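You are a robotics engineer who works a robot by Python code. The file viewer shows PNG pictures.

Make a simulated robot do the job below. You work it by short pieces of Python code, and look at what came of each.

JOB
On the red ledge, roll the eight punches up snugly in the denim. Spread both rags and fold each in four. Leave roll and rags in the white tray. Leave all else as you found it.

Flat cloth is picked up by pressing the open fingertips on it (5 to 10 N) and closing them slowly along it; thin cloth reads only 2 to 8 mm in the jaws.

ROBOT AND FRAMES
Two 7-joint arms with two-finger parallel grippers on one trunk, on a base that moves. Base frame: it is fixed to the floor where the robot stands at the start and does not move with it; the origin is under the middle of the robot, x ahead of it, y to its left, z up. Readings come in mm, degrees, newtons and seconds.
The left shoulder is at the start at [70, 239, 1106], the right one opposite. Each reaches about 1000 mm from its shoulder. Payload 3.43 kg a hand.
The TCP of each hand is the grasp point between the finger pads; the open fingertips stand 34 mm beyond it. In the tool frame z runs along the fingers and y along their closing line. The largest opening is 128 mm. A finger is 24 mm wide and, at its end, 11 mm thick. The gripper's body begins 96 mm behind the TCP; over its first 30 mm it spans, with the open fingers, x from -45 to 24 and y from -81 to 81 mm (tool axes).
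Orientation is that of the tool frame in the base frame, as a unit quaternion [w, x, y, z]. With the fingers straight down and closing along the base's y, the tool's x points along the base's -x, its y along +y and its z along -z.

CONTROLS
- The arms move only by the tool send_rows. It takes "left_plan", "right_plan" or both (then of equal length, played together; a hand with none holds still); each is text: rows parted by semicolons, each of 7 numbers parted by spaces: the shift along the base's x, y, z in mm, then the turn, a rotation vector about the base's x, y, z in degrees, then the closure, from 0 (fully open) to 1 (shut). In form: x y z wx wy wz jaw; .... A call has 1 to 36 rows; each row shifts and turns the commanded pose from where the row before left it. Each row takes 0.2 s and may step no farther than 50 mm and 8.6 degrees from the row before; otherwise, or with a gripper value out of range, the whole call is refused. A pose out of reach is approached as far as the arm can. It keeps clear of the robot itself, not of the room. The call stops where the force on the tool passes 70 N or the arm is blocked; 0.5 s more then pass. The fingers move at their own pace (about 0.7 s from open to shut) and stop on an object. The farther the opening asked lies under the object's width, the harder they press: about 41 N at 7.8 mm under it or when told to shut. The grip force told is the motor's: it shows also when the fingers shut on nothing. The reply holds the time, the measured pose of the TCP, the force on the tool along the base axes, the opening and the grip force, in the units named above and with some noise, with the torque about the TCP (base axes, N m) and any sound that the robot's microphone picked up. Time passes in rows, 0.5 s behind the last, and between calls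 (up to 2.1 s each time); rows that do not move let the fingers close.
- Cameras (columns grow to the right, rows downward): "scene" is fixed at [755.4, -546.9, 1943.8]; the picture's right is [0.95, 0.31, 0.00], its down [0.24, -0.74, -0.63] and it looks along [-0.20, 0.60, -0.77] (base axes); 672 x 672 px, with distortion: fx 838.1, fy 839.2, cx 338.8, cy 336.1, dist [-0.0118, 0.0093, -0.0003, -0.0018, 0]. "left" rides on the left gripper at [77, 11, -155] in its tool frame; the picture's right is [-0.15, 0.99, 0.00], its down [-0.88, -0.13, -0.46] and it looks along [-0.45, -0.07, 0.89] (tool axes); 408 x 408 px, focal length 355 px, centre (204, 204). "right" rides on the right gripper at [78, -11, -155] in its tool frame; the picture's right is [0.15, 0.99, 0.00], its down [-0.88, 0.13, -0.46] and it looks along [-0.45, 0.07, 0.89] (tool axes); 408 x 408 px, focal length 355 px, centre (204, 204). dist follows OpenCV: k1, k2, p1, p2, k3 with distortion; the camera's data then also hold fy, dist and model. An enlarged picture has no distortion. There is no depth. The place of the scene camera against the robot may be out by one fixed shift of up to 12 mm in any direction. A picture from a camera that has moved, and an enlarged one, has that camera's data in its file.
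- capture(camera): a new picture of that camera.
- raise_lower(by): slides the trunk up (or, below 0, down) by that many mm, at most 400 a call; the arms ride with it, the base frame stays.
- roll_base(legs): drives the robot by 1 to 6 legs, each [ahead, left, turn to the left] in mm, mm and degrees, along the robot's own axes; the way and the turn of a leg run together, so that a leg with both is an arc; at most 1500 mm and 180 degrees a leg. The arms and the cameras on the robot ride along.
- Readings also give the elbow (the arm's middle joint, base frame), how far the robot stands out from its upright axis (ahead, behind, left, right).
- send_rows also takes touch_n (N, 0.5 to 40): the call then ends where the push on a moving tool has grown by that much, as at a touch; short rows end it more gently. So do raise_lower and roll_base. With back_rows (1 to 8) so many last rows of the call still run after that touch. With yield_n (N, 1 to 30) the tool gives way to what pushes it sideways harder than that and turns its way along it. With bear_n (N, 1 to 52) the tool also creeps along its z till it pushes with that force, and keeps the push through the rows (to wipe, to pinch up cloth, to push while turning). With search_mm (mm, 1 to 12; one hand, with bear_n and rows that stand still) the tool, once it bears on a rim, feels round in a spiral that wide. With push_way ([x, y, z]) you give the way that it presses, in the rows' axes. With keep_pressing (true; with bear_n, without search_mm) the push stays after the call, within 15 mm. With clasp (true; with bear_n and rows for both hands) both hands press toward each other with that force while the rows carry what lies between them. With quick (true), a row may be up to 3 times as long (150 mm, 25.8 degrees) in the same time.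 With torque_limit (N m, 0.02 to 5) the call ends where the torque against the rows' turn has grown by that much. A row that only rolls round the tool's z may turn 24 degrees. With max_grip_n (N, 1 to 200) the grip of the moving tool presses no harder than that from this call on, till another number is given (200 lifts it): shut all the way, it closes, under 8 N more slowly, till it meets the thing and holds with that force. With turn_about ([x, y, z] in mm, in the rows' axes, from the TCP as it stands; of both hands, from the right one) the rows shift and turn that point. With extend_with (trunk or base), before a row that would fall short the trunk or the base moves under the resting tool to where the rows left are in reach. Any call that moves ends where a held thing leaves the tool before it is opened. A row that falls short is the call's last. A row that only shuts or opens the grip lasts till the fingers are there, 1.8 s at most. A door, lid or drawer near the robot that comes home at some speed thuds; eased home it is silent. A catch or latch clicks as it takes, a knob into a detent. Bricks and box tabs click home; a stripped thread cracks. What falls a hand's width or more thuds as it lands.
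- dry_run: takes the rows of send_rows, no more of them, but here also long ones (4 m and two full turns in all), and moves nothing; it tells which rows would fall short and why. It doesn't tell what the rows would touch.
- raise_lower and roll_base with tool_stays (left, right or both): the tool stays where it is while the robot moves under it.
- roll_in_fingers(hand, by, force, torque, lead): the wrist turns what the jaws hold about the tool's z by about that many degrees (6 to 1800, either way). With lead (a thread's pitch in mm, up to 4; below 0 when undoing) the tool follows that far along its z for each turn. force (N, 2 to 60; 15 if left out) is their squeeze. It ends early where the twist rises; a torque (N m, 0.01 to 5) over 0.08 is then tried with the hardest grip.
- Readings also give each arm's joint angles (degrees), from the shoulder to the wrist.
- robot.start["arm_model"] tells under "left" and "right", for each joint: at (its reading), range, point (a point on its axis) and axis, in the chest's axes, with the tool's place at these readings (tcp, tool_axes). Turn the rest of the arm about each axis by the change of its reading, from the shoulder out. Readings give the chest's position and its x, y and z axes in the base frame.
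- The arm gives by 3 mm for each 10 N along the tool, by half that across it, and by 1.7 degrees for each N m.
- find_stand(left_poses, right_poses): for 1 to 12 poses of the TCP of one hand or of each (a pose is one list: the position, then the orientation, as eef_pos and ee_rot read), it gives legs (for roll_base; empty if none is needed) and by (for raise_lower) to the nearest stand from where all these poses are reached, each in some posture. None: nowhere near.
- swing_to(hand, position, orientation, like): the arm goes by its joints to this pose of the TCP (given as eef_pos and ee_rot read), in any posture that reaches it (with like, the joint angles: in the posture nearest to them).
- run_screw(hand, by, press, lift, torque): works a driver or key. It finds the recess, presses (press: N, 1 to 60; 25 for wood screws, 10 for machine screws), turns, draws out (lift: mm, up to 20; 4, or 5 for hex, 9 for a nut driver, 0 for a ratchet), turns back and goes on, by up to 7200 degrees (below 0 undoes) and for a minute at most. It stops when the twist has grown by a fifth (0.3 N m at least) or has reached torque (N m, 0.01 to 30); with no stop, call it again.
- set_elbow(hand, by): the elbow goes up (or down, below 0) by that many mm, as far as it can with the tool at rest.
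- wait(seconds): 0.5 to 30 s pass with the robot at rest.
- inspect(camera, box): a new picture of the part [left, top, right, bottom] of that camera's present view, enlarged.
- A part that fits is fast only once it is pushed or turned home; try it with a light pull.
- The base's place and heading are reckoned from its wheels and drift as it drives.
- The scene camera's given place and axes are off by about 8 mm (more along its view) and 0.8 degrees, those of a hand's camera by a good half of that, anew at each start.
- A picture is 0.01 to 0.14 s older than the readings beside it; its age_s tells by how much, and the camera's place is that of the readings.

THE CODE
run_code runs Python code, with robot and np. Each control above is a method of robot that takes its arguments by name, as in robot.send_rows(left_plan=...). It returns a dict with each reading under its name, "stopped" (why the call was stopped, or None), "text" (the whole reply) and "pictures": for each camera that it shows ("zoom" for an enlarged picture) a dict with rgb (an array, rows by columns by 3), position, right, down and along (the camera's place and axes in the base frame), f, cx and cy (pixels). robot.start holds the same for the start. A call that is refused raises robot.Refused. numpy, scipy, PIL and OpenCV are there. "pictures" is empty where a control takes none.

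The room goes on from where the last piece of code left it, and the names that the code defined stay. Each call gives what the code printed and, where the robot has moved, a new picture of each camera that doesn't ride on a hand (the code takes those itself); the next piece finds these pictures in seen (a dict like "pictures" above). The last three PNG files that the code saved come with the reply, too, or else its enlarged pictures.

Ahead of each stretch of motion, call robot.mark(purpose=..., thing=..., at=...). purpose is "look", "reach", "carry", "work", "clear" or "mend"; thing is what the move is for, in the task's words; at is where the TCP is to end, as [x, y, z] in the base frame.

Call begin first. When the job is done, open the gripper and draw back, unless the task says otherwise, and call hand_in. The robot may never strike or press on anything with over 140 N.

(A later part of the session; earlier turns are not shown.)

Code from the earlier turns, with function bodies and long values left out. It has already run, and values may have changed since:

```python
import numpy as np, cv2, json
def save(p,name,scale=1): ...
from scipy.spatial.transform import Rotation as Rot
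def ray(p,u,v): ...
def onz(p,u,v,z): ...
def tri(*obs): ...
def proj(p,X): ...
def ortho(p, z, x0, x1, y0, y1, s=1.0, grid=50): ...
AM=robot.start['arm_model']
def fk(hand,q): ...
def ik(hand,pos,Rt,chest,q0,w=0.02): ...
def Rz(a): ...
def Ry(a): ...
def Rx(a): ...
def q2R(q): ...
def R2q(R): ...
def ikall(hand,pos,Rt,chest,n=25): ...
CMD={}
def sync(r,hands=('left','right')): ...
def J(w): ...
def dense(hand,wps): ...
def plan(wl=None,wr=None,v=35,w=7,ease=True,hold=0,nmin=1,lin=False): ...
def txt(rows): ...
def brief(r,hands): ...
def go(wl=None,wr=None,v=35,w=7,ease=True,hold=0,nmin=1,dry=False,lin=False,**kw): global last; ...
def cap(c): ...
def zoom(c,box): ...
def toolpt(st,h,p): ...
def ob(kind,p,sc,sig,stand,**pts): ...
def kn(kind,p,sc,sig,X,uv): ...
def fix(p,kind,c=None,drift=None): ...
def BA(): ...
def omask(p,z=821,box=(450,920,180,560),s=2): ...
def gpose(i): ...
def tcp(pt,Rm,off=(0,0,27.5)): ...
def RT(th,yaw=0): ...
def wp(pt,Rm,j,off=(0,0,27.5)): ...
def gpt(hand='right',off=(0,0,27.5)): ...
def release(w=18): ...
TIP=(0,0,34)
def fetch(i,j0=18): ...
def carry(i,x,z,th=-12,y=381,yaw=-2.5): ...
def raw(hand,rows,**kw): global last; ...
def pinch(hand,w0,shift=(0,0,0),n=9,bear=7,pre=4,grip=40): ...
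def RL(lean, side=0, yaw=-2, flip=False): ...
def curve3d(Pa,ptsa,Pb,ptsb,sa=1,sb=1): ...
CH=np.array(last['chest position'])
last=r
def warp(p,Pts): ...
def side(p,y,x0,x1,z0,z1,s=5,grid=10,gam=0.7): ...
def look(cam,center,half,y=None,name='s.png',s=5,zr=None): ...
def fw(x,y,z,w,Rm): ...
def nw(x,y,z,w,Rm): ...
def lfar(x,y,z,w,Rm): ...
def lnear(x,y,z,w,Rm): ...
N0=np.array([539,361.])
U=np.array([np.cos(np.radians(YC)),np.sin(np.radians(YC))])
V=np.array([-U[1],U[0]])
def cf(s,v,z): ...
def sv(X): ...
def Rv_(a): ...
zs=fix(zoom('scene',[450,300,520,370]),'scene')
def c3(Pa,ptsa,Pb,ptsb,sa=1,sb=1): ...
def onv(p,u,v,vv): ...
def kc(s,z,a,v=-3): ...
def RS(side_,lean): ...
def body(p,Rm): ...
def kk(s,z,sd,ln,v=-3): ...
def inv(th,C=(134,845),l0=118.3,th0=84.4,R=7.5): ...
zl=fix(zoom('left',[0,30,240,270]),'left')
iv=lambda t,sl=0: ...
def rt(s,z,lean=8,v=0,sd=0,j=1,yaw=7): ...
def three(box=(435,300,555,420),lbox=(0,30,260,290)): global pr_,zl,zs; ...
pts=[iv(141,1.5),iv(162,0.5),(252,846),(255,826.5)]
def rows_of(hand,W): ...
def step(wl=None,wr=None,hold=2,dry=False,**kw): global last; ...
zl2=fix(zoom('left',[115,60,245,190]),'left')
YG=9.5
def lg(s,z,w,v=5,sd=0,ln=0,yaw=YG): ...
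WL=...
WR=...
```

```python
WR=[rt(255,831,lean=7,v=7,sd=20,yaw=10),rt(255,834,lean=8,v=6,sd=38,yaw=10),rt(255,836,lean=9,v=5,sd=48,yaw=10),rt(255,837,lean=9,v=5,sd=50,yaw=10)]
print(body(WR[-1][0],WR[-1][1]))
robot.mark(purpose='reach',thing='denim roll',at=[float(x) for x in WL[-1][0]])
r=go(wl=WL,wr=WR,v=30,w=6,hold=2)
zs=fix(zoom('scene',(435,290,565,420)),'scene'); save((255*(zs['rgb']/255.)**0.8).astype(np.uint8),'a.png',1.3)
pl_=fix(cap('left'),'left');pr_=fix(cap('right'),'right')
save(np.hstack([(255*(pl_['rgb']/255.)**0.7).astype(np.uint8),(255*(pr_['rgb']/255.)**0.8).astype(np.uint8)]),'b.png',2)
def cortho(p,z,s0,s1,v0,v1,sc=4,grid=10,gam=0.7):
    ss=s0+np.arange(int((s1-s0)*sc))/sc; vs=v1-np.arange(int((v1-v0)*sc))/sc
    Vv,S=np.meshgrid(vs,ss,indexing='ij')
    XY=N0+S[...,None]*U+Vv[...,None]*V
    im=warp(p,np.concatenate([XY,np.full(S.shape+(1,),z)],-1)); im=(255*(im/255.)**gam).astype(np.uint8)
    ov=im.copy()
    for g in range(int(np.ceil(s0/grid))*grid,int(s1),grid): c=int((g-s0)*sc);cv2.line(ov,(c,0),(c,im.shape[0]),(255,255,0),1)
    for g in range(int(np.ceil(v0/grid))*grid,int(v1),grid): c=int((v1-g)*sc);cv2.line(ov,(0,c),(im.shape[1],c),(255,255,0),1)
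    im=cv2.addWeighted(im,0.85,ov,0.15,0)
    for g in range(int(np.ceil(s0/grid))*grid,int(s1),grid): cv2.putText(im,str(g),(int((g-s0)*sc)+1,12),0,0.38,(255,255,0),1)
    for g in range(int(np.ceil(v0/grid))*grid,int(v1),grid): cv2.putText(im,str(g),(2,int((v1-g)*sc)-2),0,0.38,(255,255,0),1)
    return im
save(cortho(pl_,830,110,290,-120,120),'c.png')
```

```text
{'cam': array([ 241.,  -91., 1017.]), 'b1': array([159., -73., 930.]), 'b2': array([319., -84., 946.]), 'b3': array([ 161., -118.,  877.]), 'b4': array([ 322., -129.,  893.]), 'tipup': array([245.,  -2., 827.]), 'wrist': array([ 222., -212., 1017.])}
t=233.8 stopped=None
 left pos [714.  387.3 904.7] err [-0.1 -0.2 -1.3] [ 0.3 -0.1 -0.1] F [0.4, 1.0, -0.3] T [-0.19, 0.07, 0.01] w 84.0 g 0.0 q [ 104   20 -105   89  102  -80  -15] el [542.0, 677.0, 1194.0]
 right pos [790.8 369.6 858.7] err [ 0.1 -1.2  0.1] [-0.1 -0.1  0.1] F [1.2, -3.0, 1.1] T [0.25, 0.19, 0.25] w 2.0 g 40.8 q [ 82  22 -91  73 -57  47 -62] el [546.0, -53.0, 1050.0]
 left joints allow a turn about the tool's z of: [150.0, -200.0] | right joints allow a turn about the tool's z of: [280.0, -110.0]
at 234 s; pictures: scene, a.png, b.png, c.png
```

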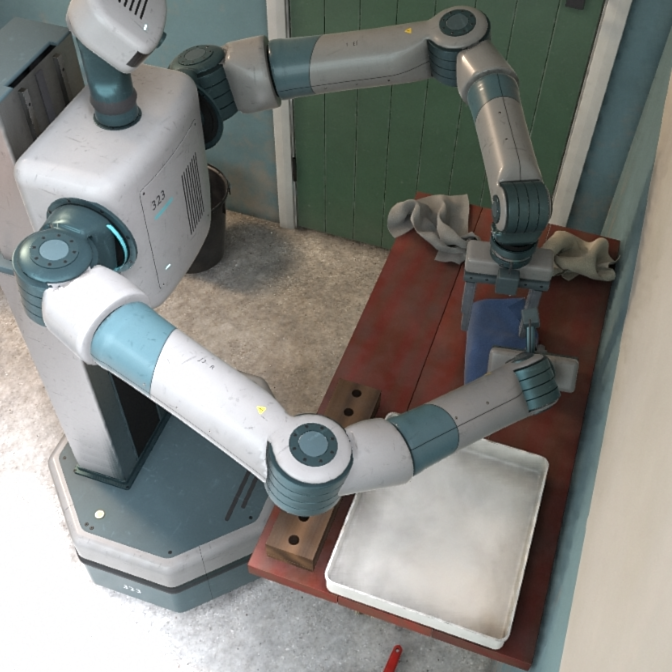

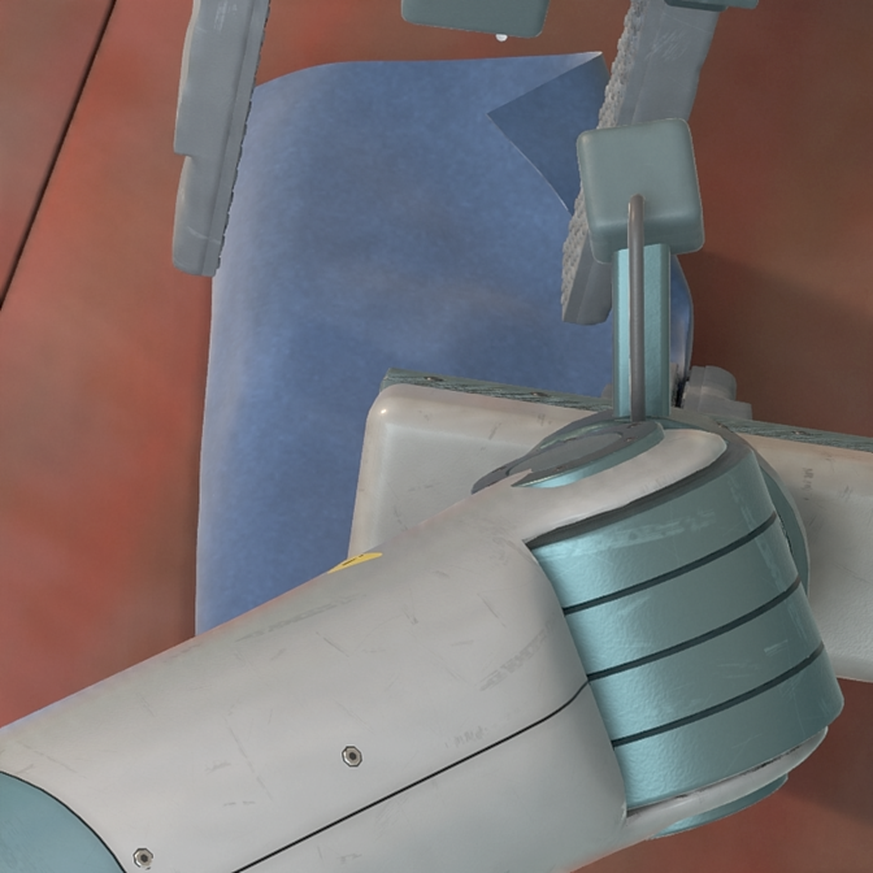

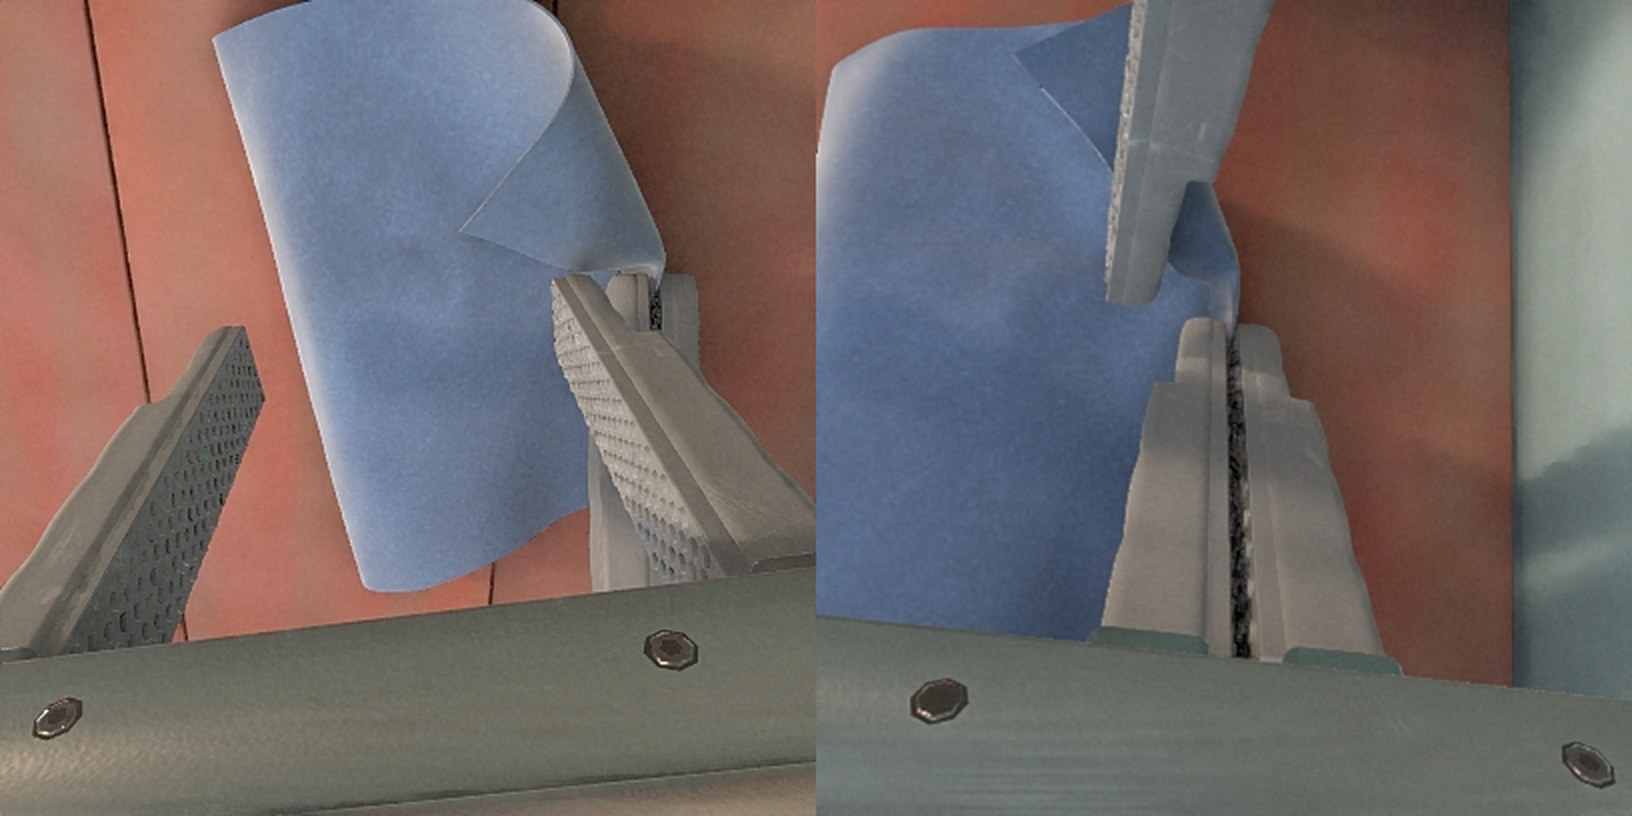

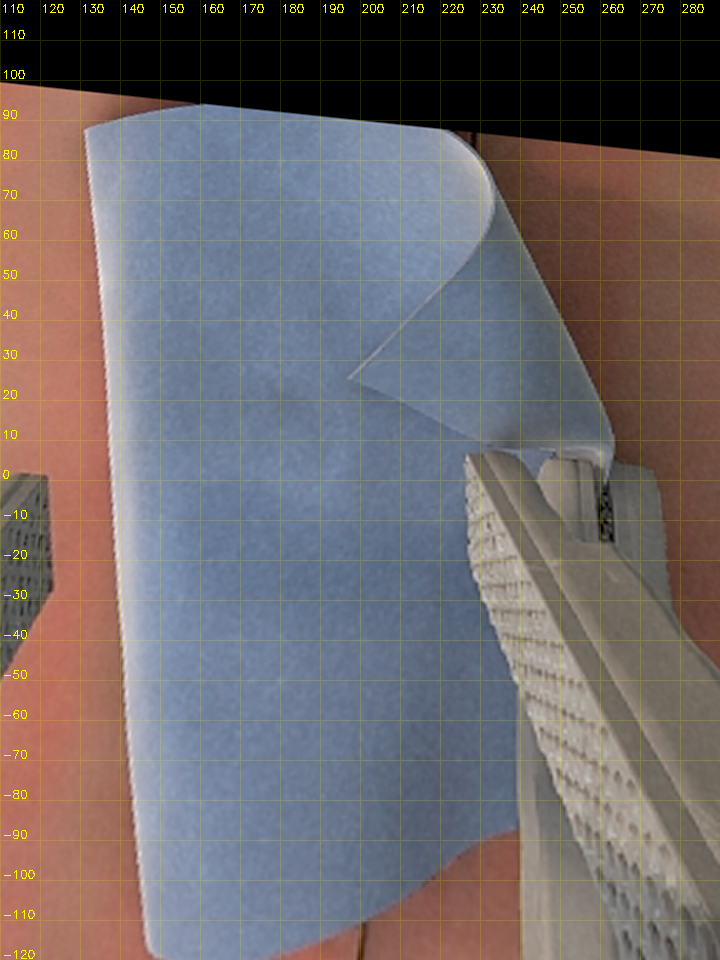

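```python
WL=[lg(176.5,850,86,v=1.5,yaw=10),lg(176.5,824.2,86,v=1.5,yaw=10)]
robot.mark(purpose='work',thing='denim: tuck the tail behind the punches',at=[float(x) for x in WL[-1][0]])
r=go(wl=WL,v=[12,5],hold=2,touch_n=9)
print('right F',r['right_force'],r['right_wrist_torque'],sv(toolpt(r,'left',TIP)))
def hc(name='b.png'):
    global pl_,pr_
    pl_=fix(cap('left'),'left');pr_=fix(cap('right'),'right')
    save(np.hstack([(255*(pl_['rgb']/255.)**0.7).astype(np.uint8),(255*(pr_['rgb']/255.)**0.8).astype(np.uint8)]),name,2)
hc();zs=fix(zoom('scene',(435,290,565,420)),'scene'); save((255*(zs['rgb']/255.)**0.8).astype(np.uint8),'a.png',1.3)
```

```text
t=236.7 stopped=None
 left pos [714.3 384.8 857.6] err [ 0.3  0.8 -0.6] [-0.1 -0.5 -0.1] F [1.5, 0.4, 2.8] T [-0.08, -0.05, -0.05] w 84.0 g 0.6 q [ 100   20 -107   90   99  -76  -13] el [548.0, 675.0, 1170.0]
 left joints allow a turn about the tool's z of: [150.0, -190.0]
right F [-0.4, -3.1, -0.3] [0.28, 0.16, 0.24] [177.2   2.2 823.6]
at 237 s; pictures: scene, b.png, a.png
```

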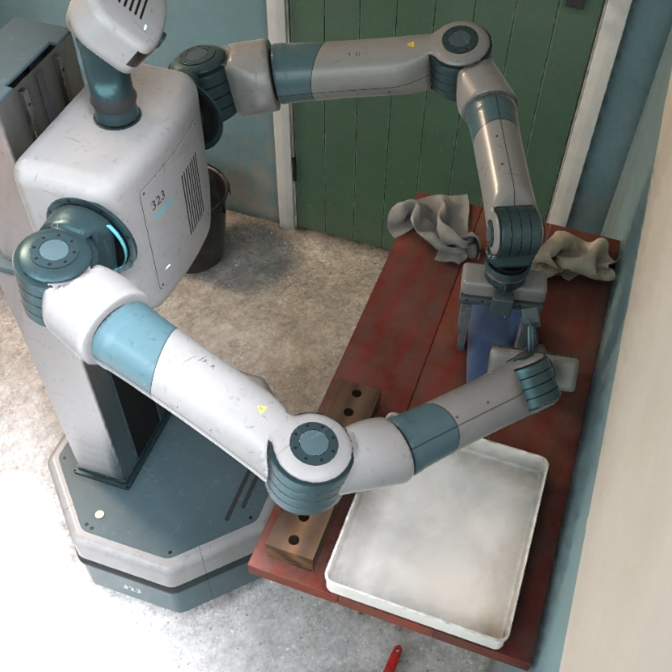

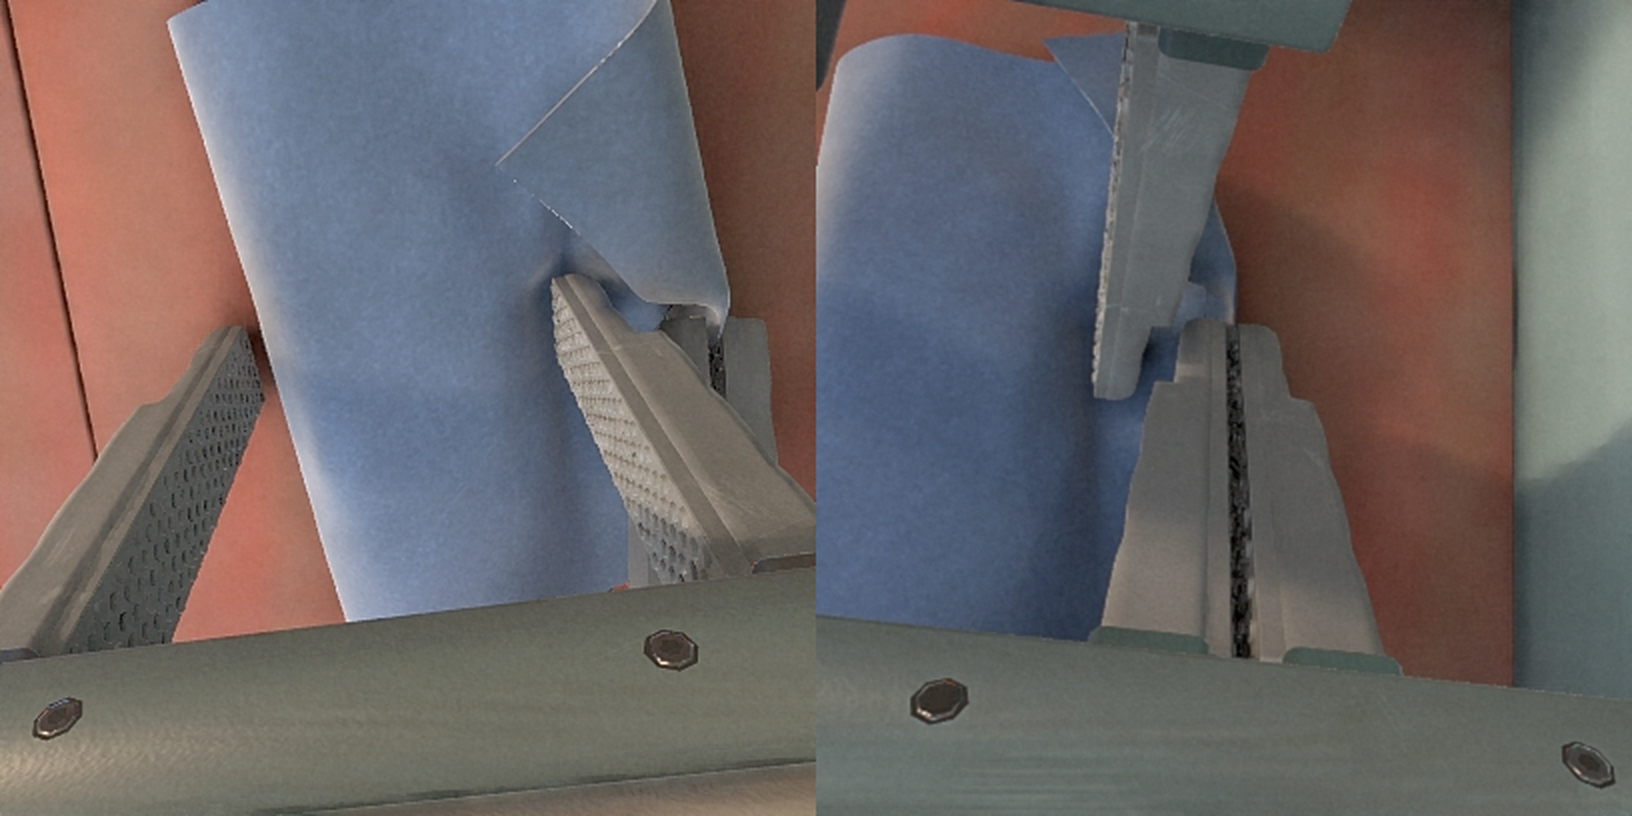

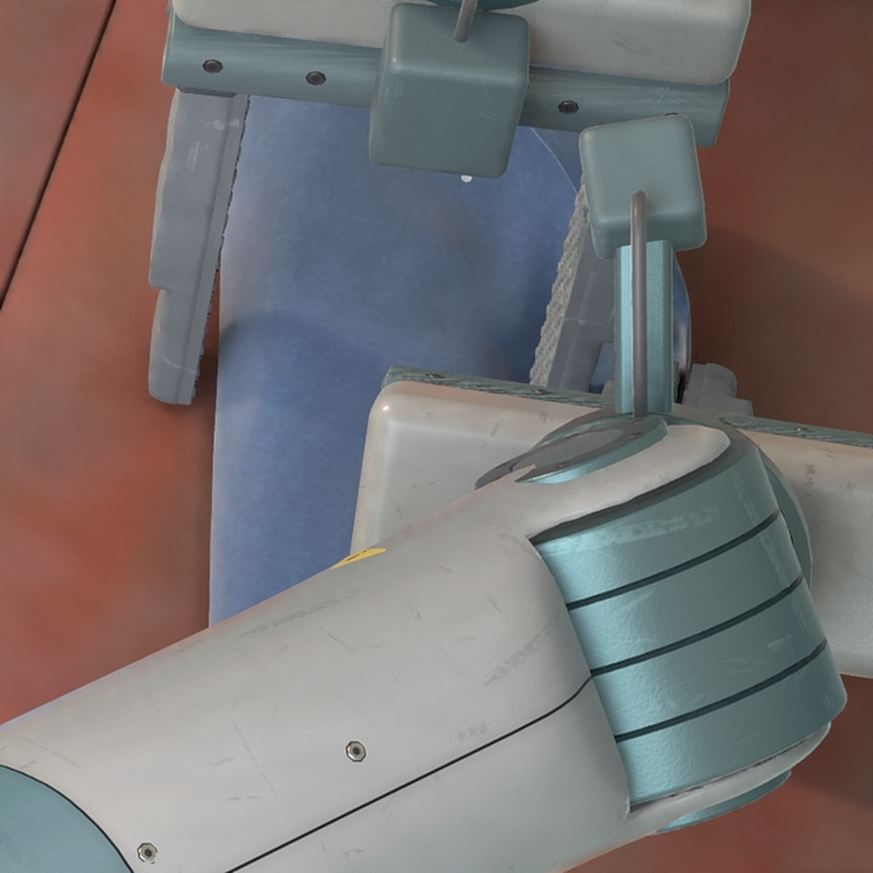

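```python
WL=[lg(176.5-0.75*k,824.2,86-4*k,v=1.5,yaw=10) for k in range(1,5)]
robot.mark(purpose='work',thing='denim: draw the wrap tight round the punches',at=[float(x) for x in WL[-1][0]])
r=step(WL,hold=3,max_grip_n=41)
print('right F',r['right_force'],r['right_wrist_torque'],sv(toolpt(r,'left',TIP)))
hc();save(cortho(pl_,830,110,290,-120,100),'c.png')
```

```text
t=238.3 stopped=None
 left pos [712.7 384.7 857.9] err [ 1.7  1.1 -0.3] [-0.1 -0.5 -0.2] F [4.5, 0.6, 2.2] T [-0.04, -0.11, -0.05] w 69.7 g 2.0 q [ 100   20 -107   90   99  -76  -13] el [547.0, 675.0, 1170.0]
 left joints allow a turn about the tool's z of: [160.0, -190.0]
right F [-1.9, -3.6, -1.0] [0.27, 0.22, 0.34] [175.6   2.2 823.9]
at 238 s; pictures: scene, b.png, c.png
```

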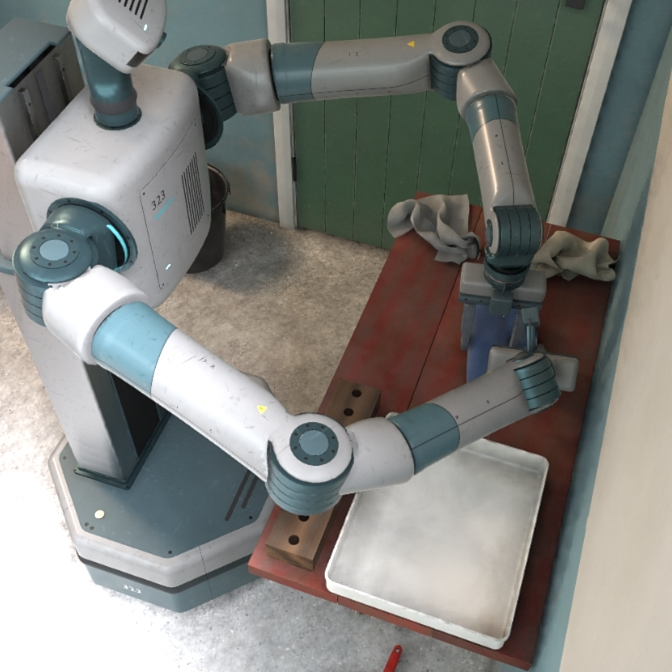

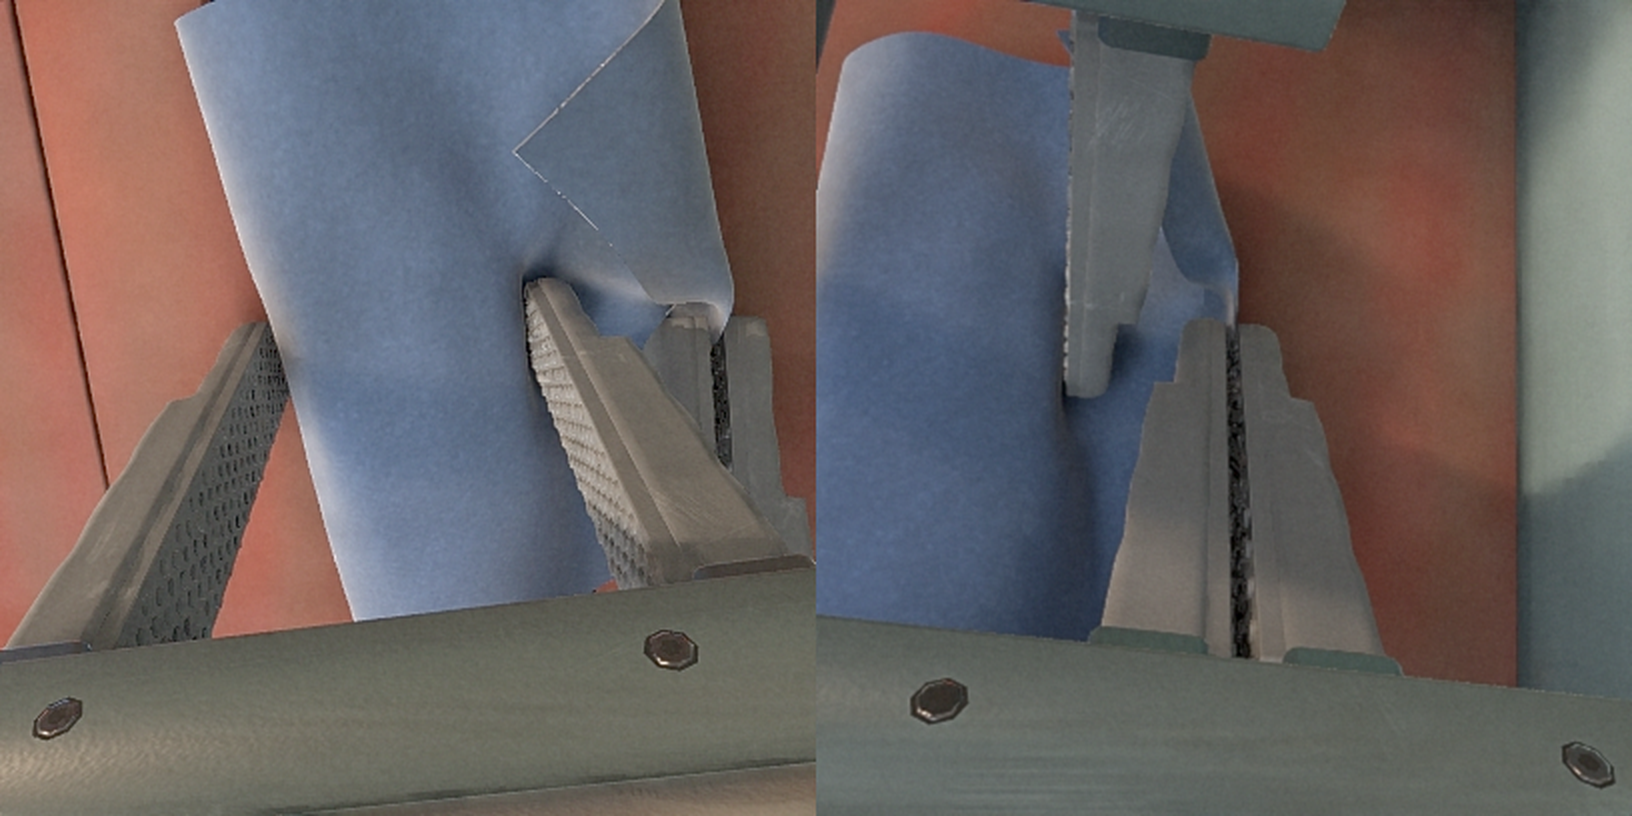

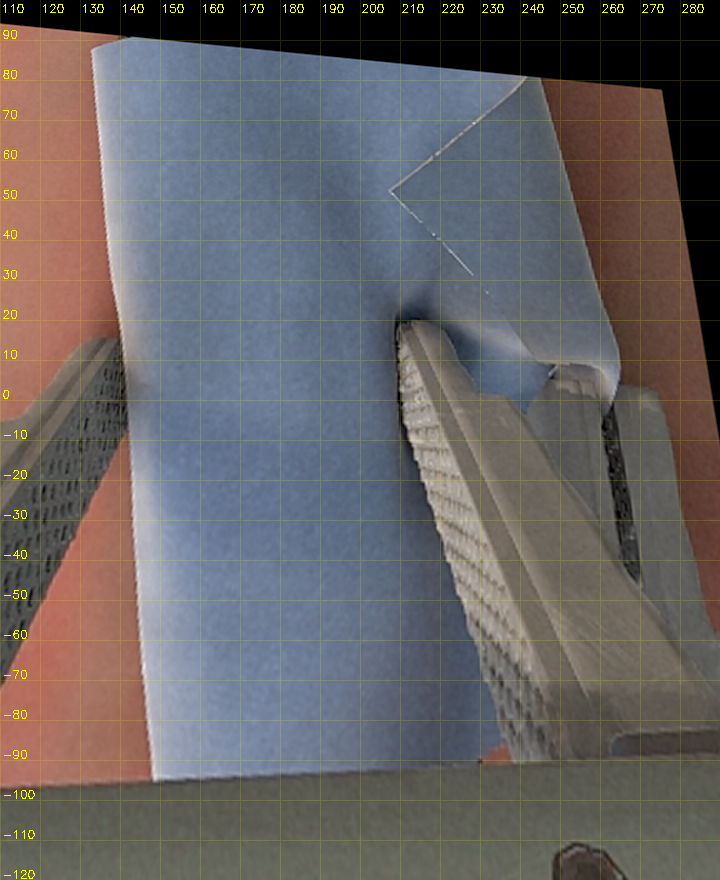

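```python
WL=[lg(174,824.2,66,v=1.5,yaw=10),lg(174.5,824.2,63,v=1.5,yaw=10),wp(cf(175,1.5,824.2),RL(0,0,yaw=10),1,TIP),wp(cf(175,1.5,824.2),RL(0,0,yaw=10),1,TIP)]
WR=[rt(258,835,lean=9,v=5,sd=50,yaw=10),rt(259.5,834,lean=9,v=5,sd=50,yaw=10),rt(259.5,834,lean=9,v=5,sd=50,yaw=10),rt(259.5,834,lean=9,v=5,sd=50,yaw=10)]
r=step(WL,WR,hold=3)
hc();save(cortho(pl_,830,110,290,-120,100),'c.png')
```

```text
t=240.2 stopped=None
 left pos [714.8 384.7 858.4] err [2.3 0.9 0.2] [-0.  -0.9 -0.2] F [5.4, 0.4, 2.0] T [-0.07, -0.29, -0.11] w 61.9 g 34.5 q [ 100   20 -107   90   99  -76  -13] el [548.0, 674.0, 1170.0]
 right pos [792.8 371.9 854.9] err [-2.4  0.6 -0.7] [-0.3  0.1  0.9] F [-7.2, -3.9, -0.6] T [0.21, 0.26, 0.42] w 2.0 g 41.1 q [ 82  21 -91  71 -56  48 -64] el [547.0, -47.0, 1047.0]
 left joints allow a turn about the tool's z of: [150.0, -190.0] | right joints allow a turn about the tool's z of: [280.0, -110.0]
at 242 s; pictures: scene, b.png, c.png
```

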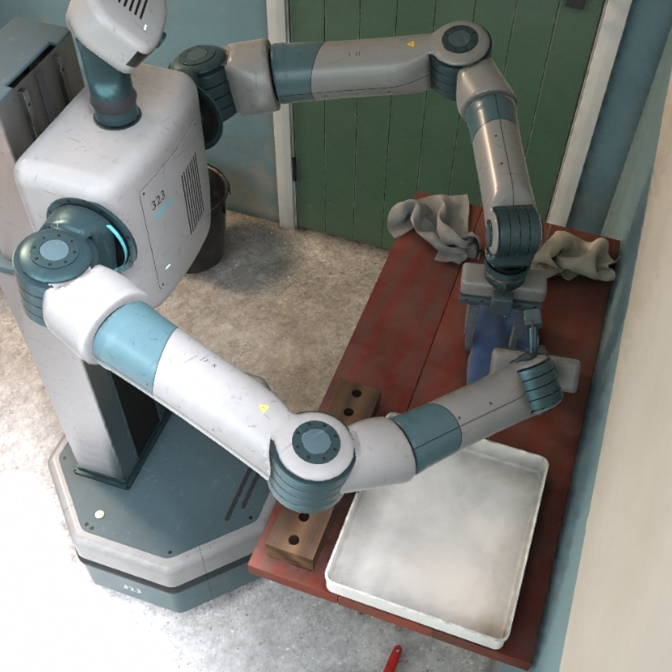

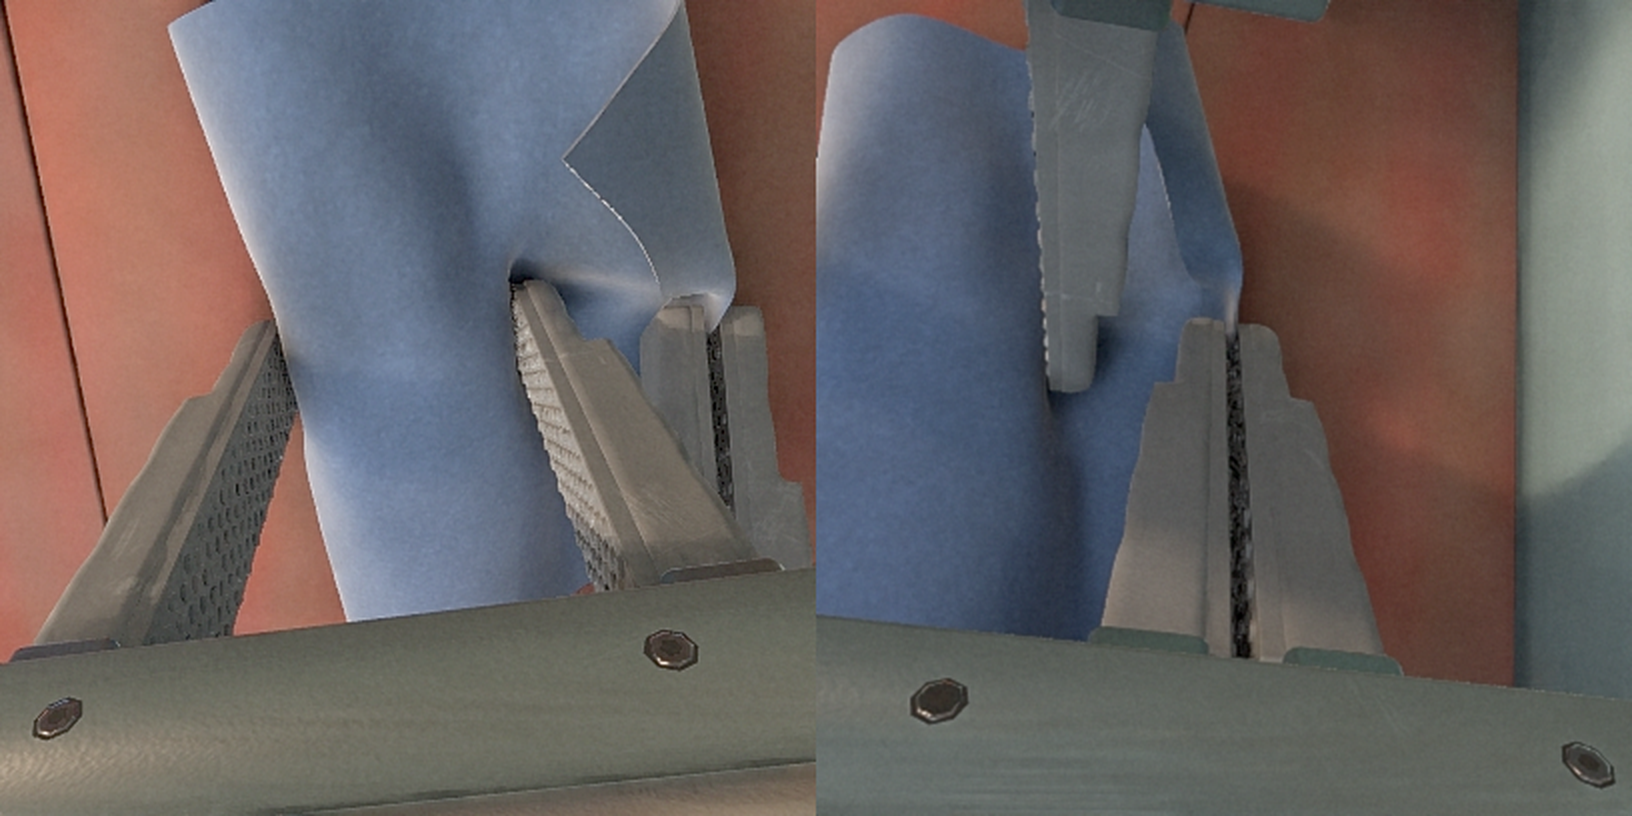

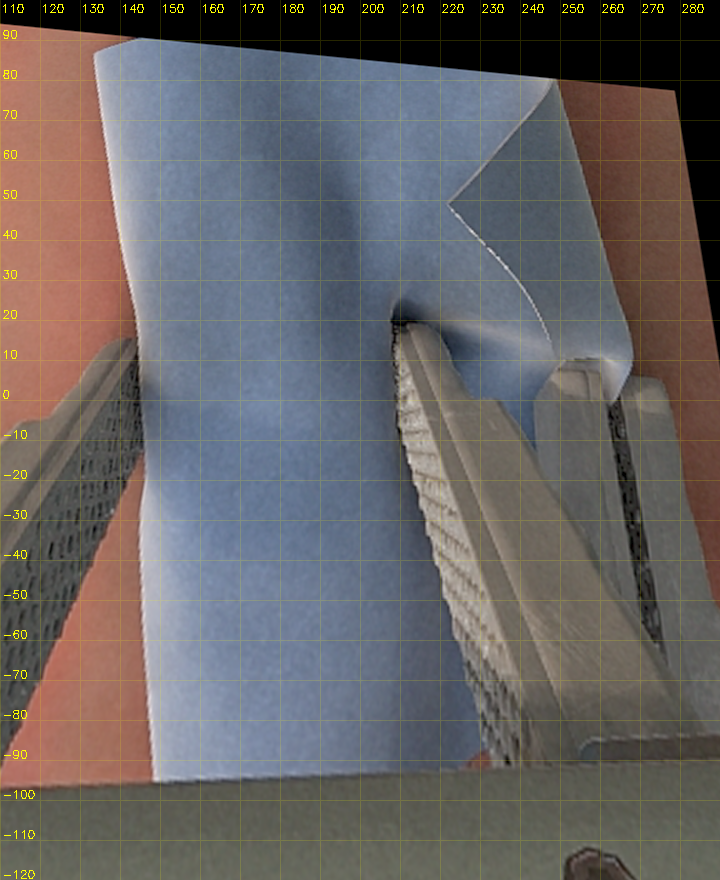

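```python
R0=CMD['right'][1];p0=CMD['right'][0].copy()
Rg=RL(0,0,yaw=10)
WR=[(p0+np.r_[-2*U,0],R0,J(14)),(p0+np.r_[-1*U,1],R0,J(24)),(p0-R0[:,2]*35+np.r_[4*U,5],R0,J(26)),(np.array([770,270,950.]),RL(12,48,yaw=6),J(26)),(np.array([700,205,965.]),RL(16,48,yaw=2),J(26))]
L0=list(CMD['left'])
WL=[L0,L0,L0,wp(cf(175,1.5,832),Rg,1,TIP),wp(cf(175,1.5,848),Rg,1,TIP)]
go(wl=WL,wr=WR,dry=True)
robot.mark(purpose='carry',thing='denim roll',at=[float(x) for x in WL[-1][0]])
r=go(wl=WL,wr=WR,v=[1.5,1.2,25,32,32],w=6,hold=3)
hc();zs=fix(zoom('scene',(435,290,565,420)),'scene'); save((255*(zs['rgb']/255.)**0.8).astype(np.uint8),'a.png',1.3)
```

```text
9 rows: every row is in reach
t=248.7 stopped=None
 left pos [712.8 383.8 879.9] err [ 0.3 -0.  -2.1] [ 0.2 -0.1 -0. ] F [-0.2, 1.0, -3.3] T [-0.18, 0.04, 0.01] w 24.1 g 39.9 q [ 102   20 -107   89  101  -78  -14] el [545.0, 673.0, 1184.0]
 right pos [701.1 204.3 965.1] err [ 1.1 -0.7  0.1] [ 0.1 -0.1  0.2] F [1.1, -2.3, 0.8] T [0.22, 0.16, 0.27] w 25.2 g 0.1 q [ 98  51 -99 110 -70  37 -35] el [433.0, -235.0, 1143.0]
 left joints allow a turn about the tool's z of: [150.0, -200.0] | right joints allow a turn about the tool's z of: [270.0, -140.0]
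at 249 s; pictures: scene, b.png, a.png
```

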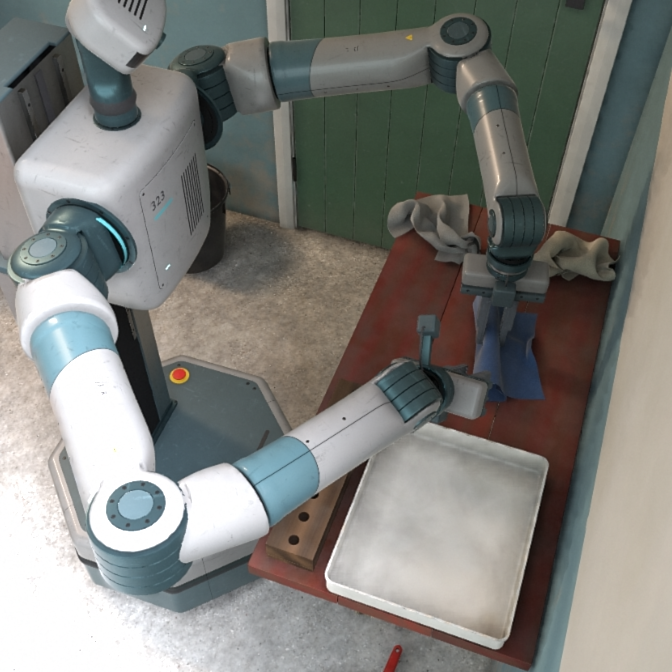

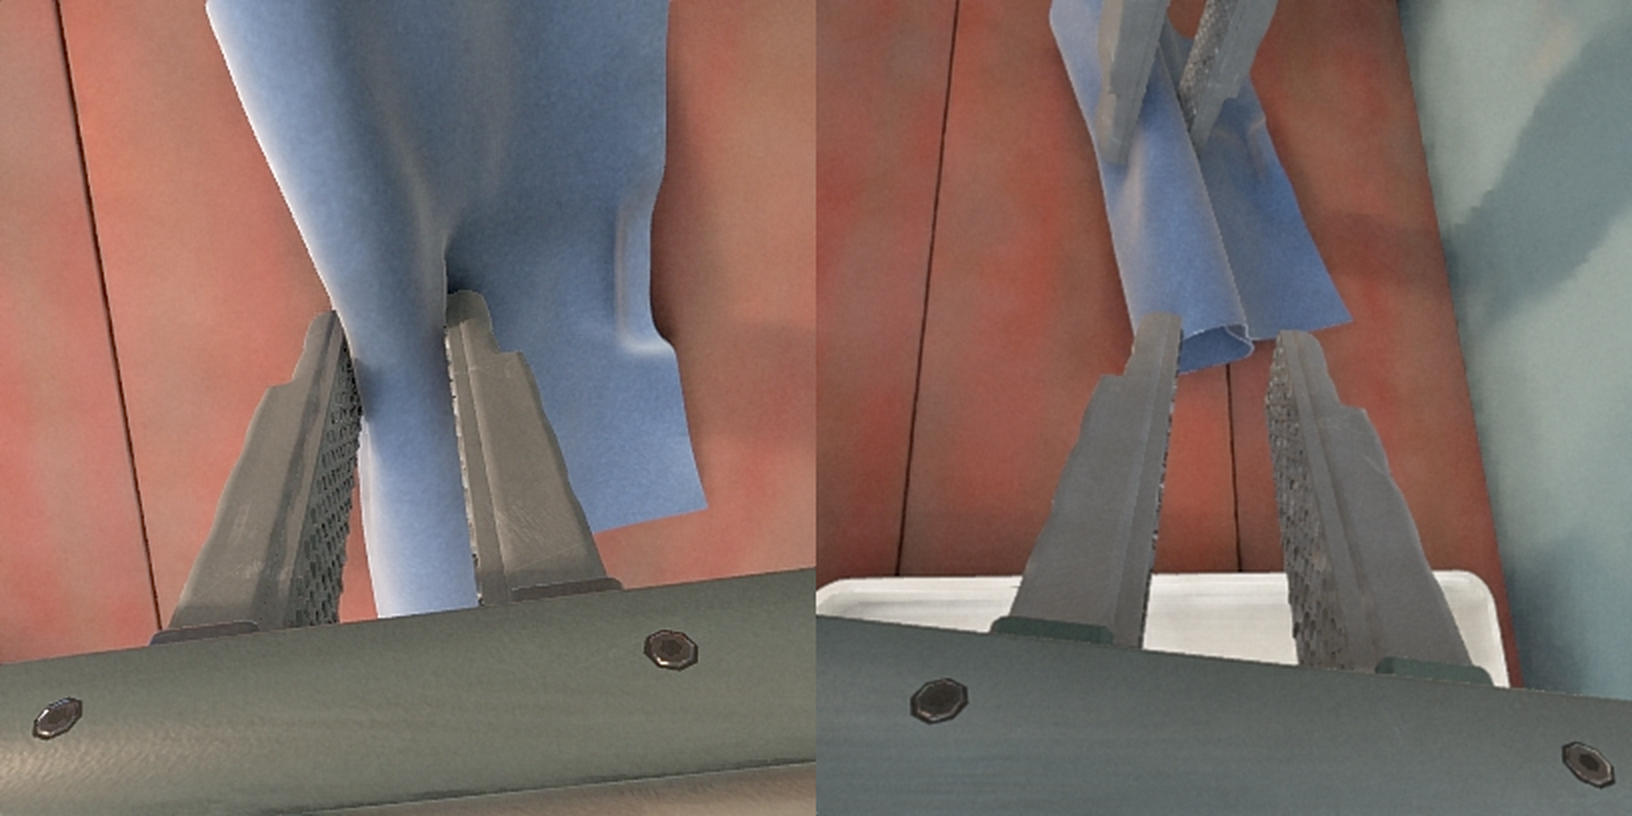

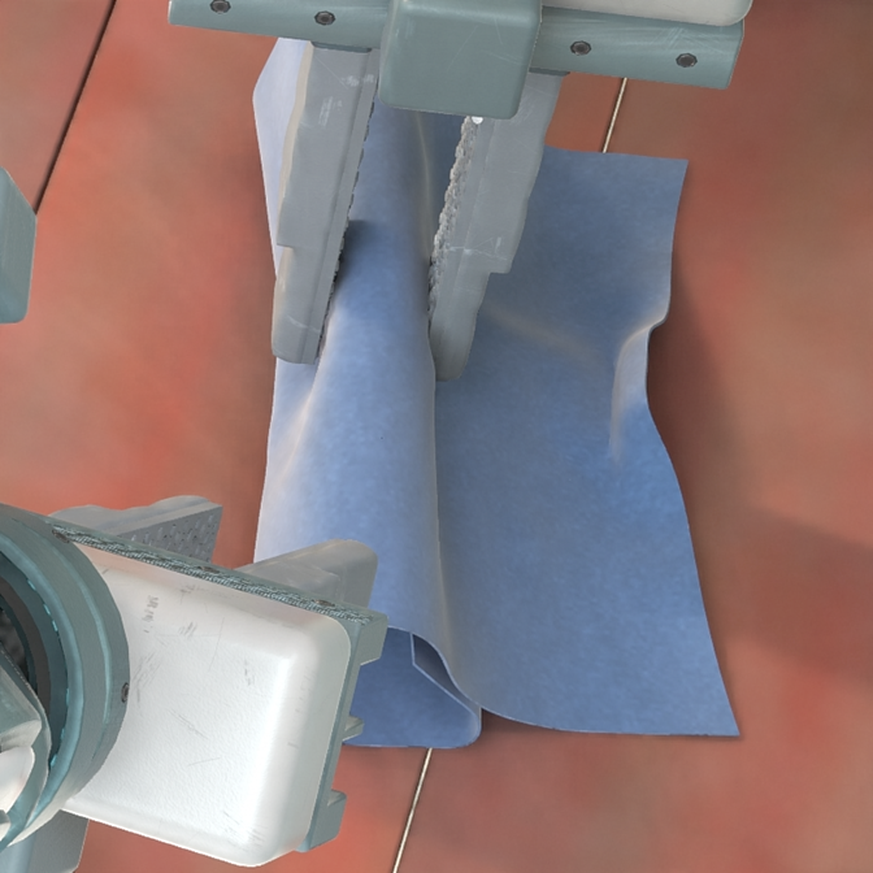

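```python
zr=fix(zoom('right',[120,110,270,260]),'right'); save((255*(zr['rgb']/255.)**0.6).astype(np.uint8),'b.png',2.2)
zs2=fix(zoom('scene',[465,355,525,415]),'scene'); save((255*(zs2['rgb']/255.)**0.65).astype(np.uint8),'a.png',1.3)
save(cortho(pl_,845,110,290,-120,100),'c.png')
print(sv(pr_['position']),sv(pl_['position']))
```

```text
[  84.  -223.3 1115.8] [ 183.3   78.2 1033.6]
at 249 s; pictures: b.png, a.png, c.png
```

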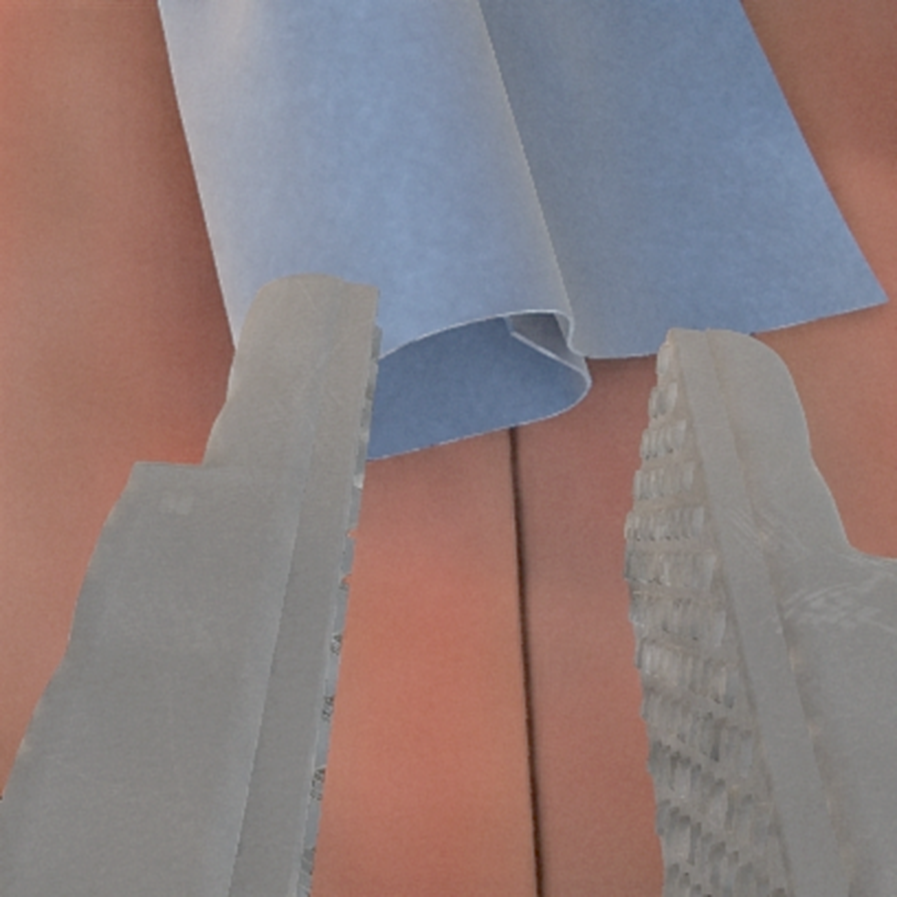

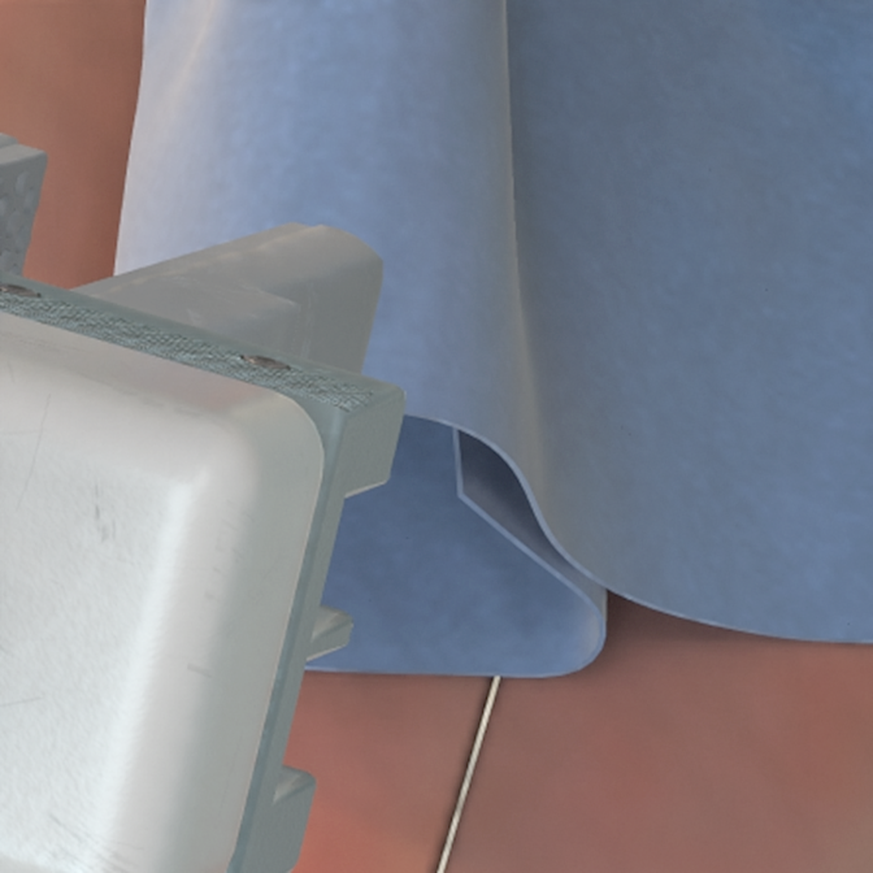

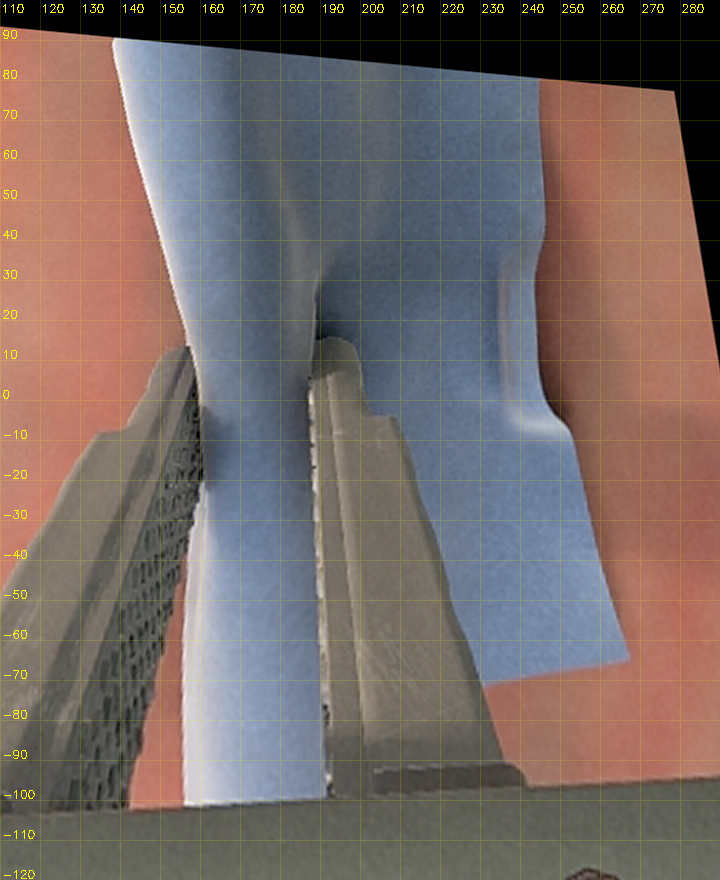

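```python
WL=[wp(cf(175,1.5,868),Rg,1,TIP)]
r=go(wl=WL,v=4,hold=4)
hc();zs=fix(zoom('scene',(435,290,565,420)),'scene'); save((255*(zs['rgb']/255.)**0.8).astype(np.uint8),'a.png',1.3)
zr=fix(zoom('right',[90,0,300,210]),'right'); save((255*(zr['rgb']/255.)**0.6).astype(np.uint8),'c.png',2.2)
```

```text
t=251.0 stopped=None
 left pos [712.9 383.5 900.8] err [ 0.4 -0.3 -1.2] [ 0.3 -0.1 -0. ] F [0.4, 0.9, -3.2] T [-0.17, 0.05, -0.03] w 14.3 g 34.3 q [ 104   20 -106   89  103  -80  -14] el [543.0, 674.0, 1194.0]
 left joints allow a turn about the tool's z of: [150.0, -200.0]
at 251 s; pictures: scene, b.png, a.png, c.png
```

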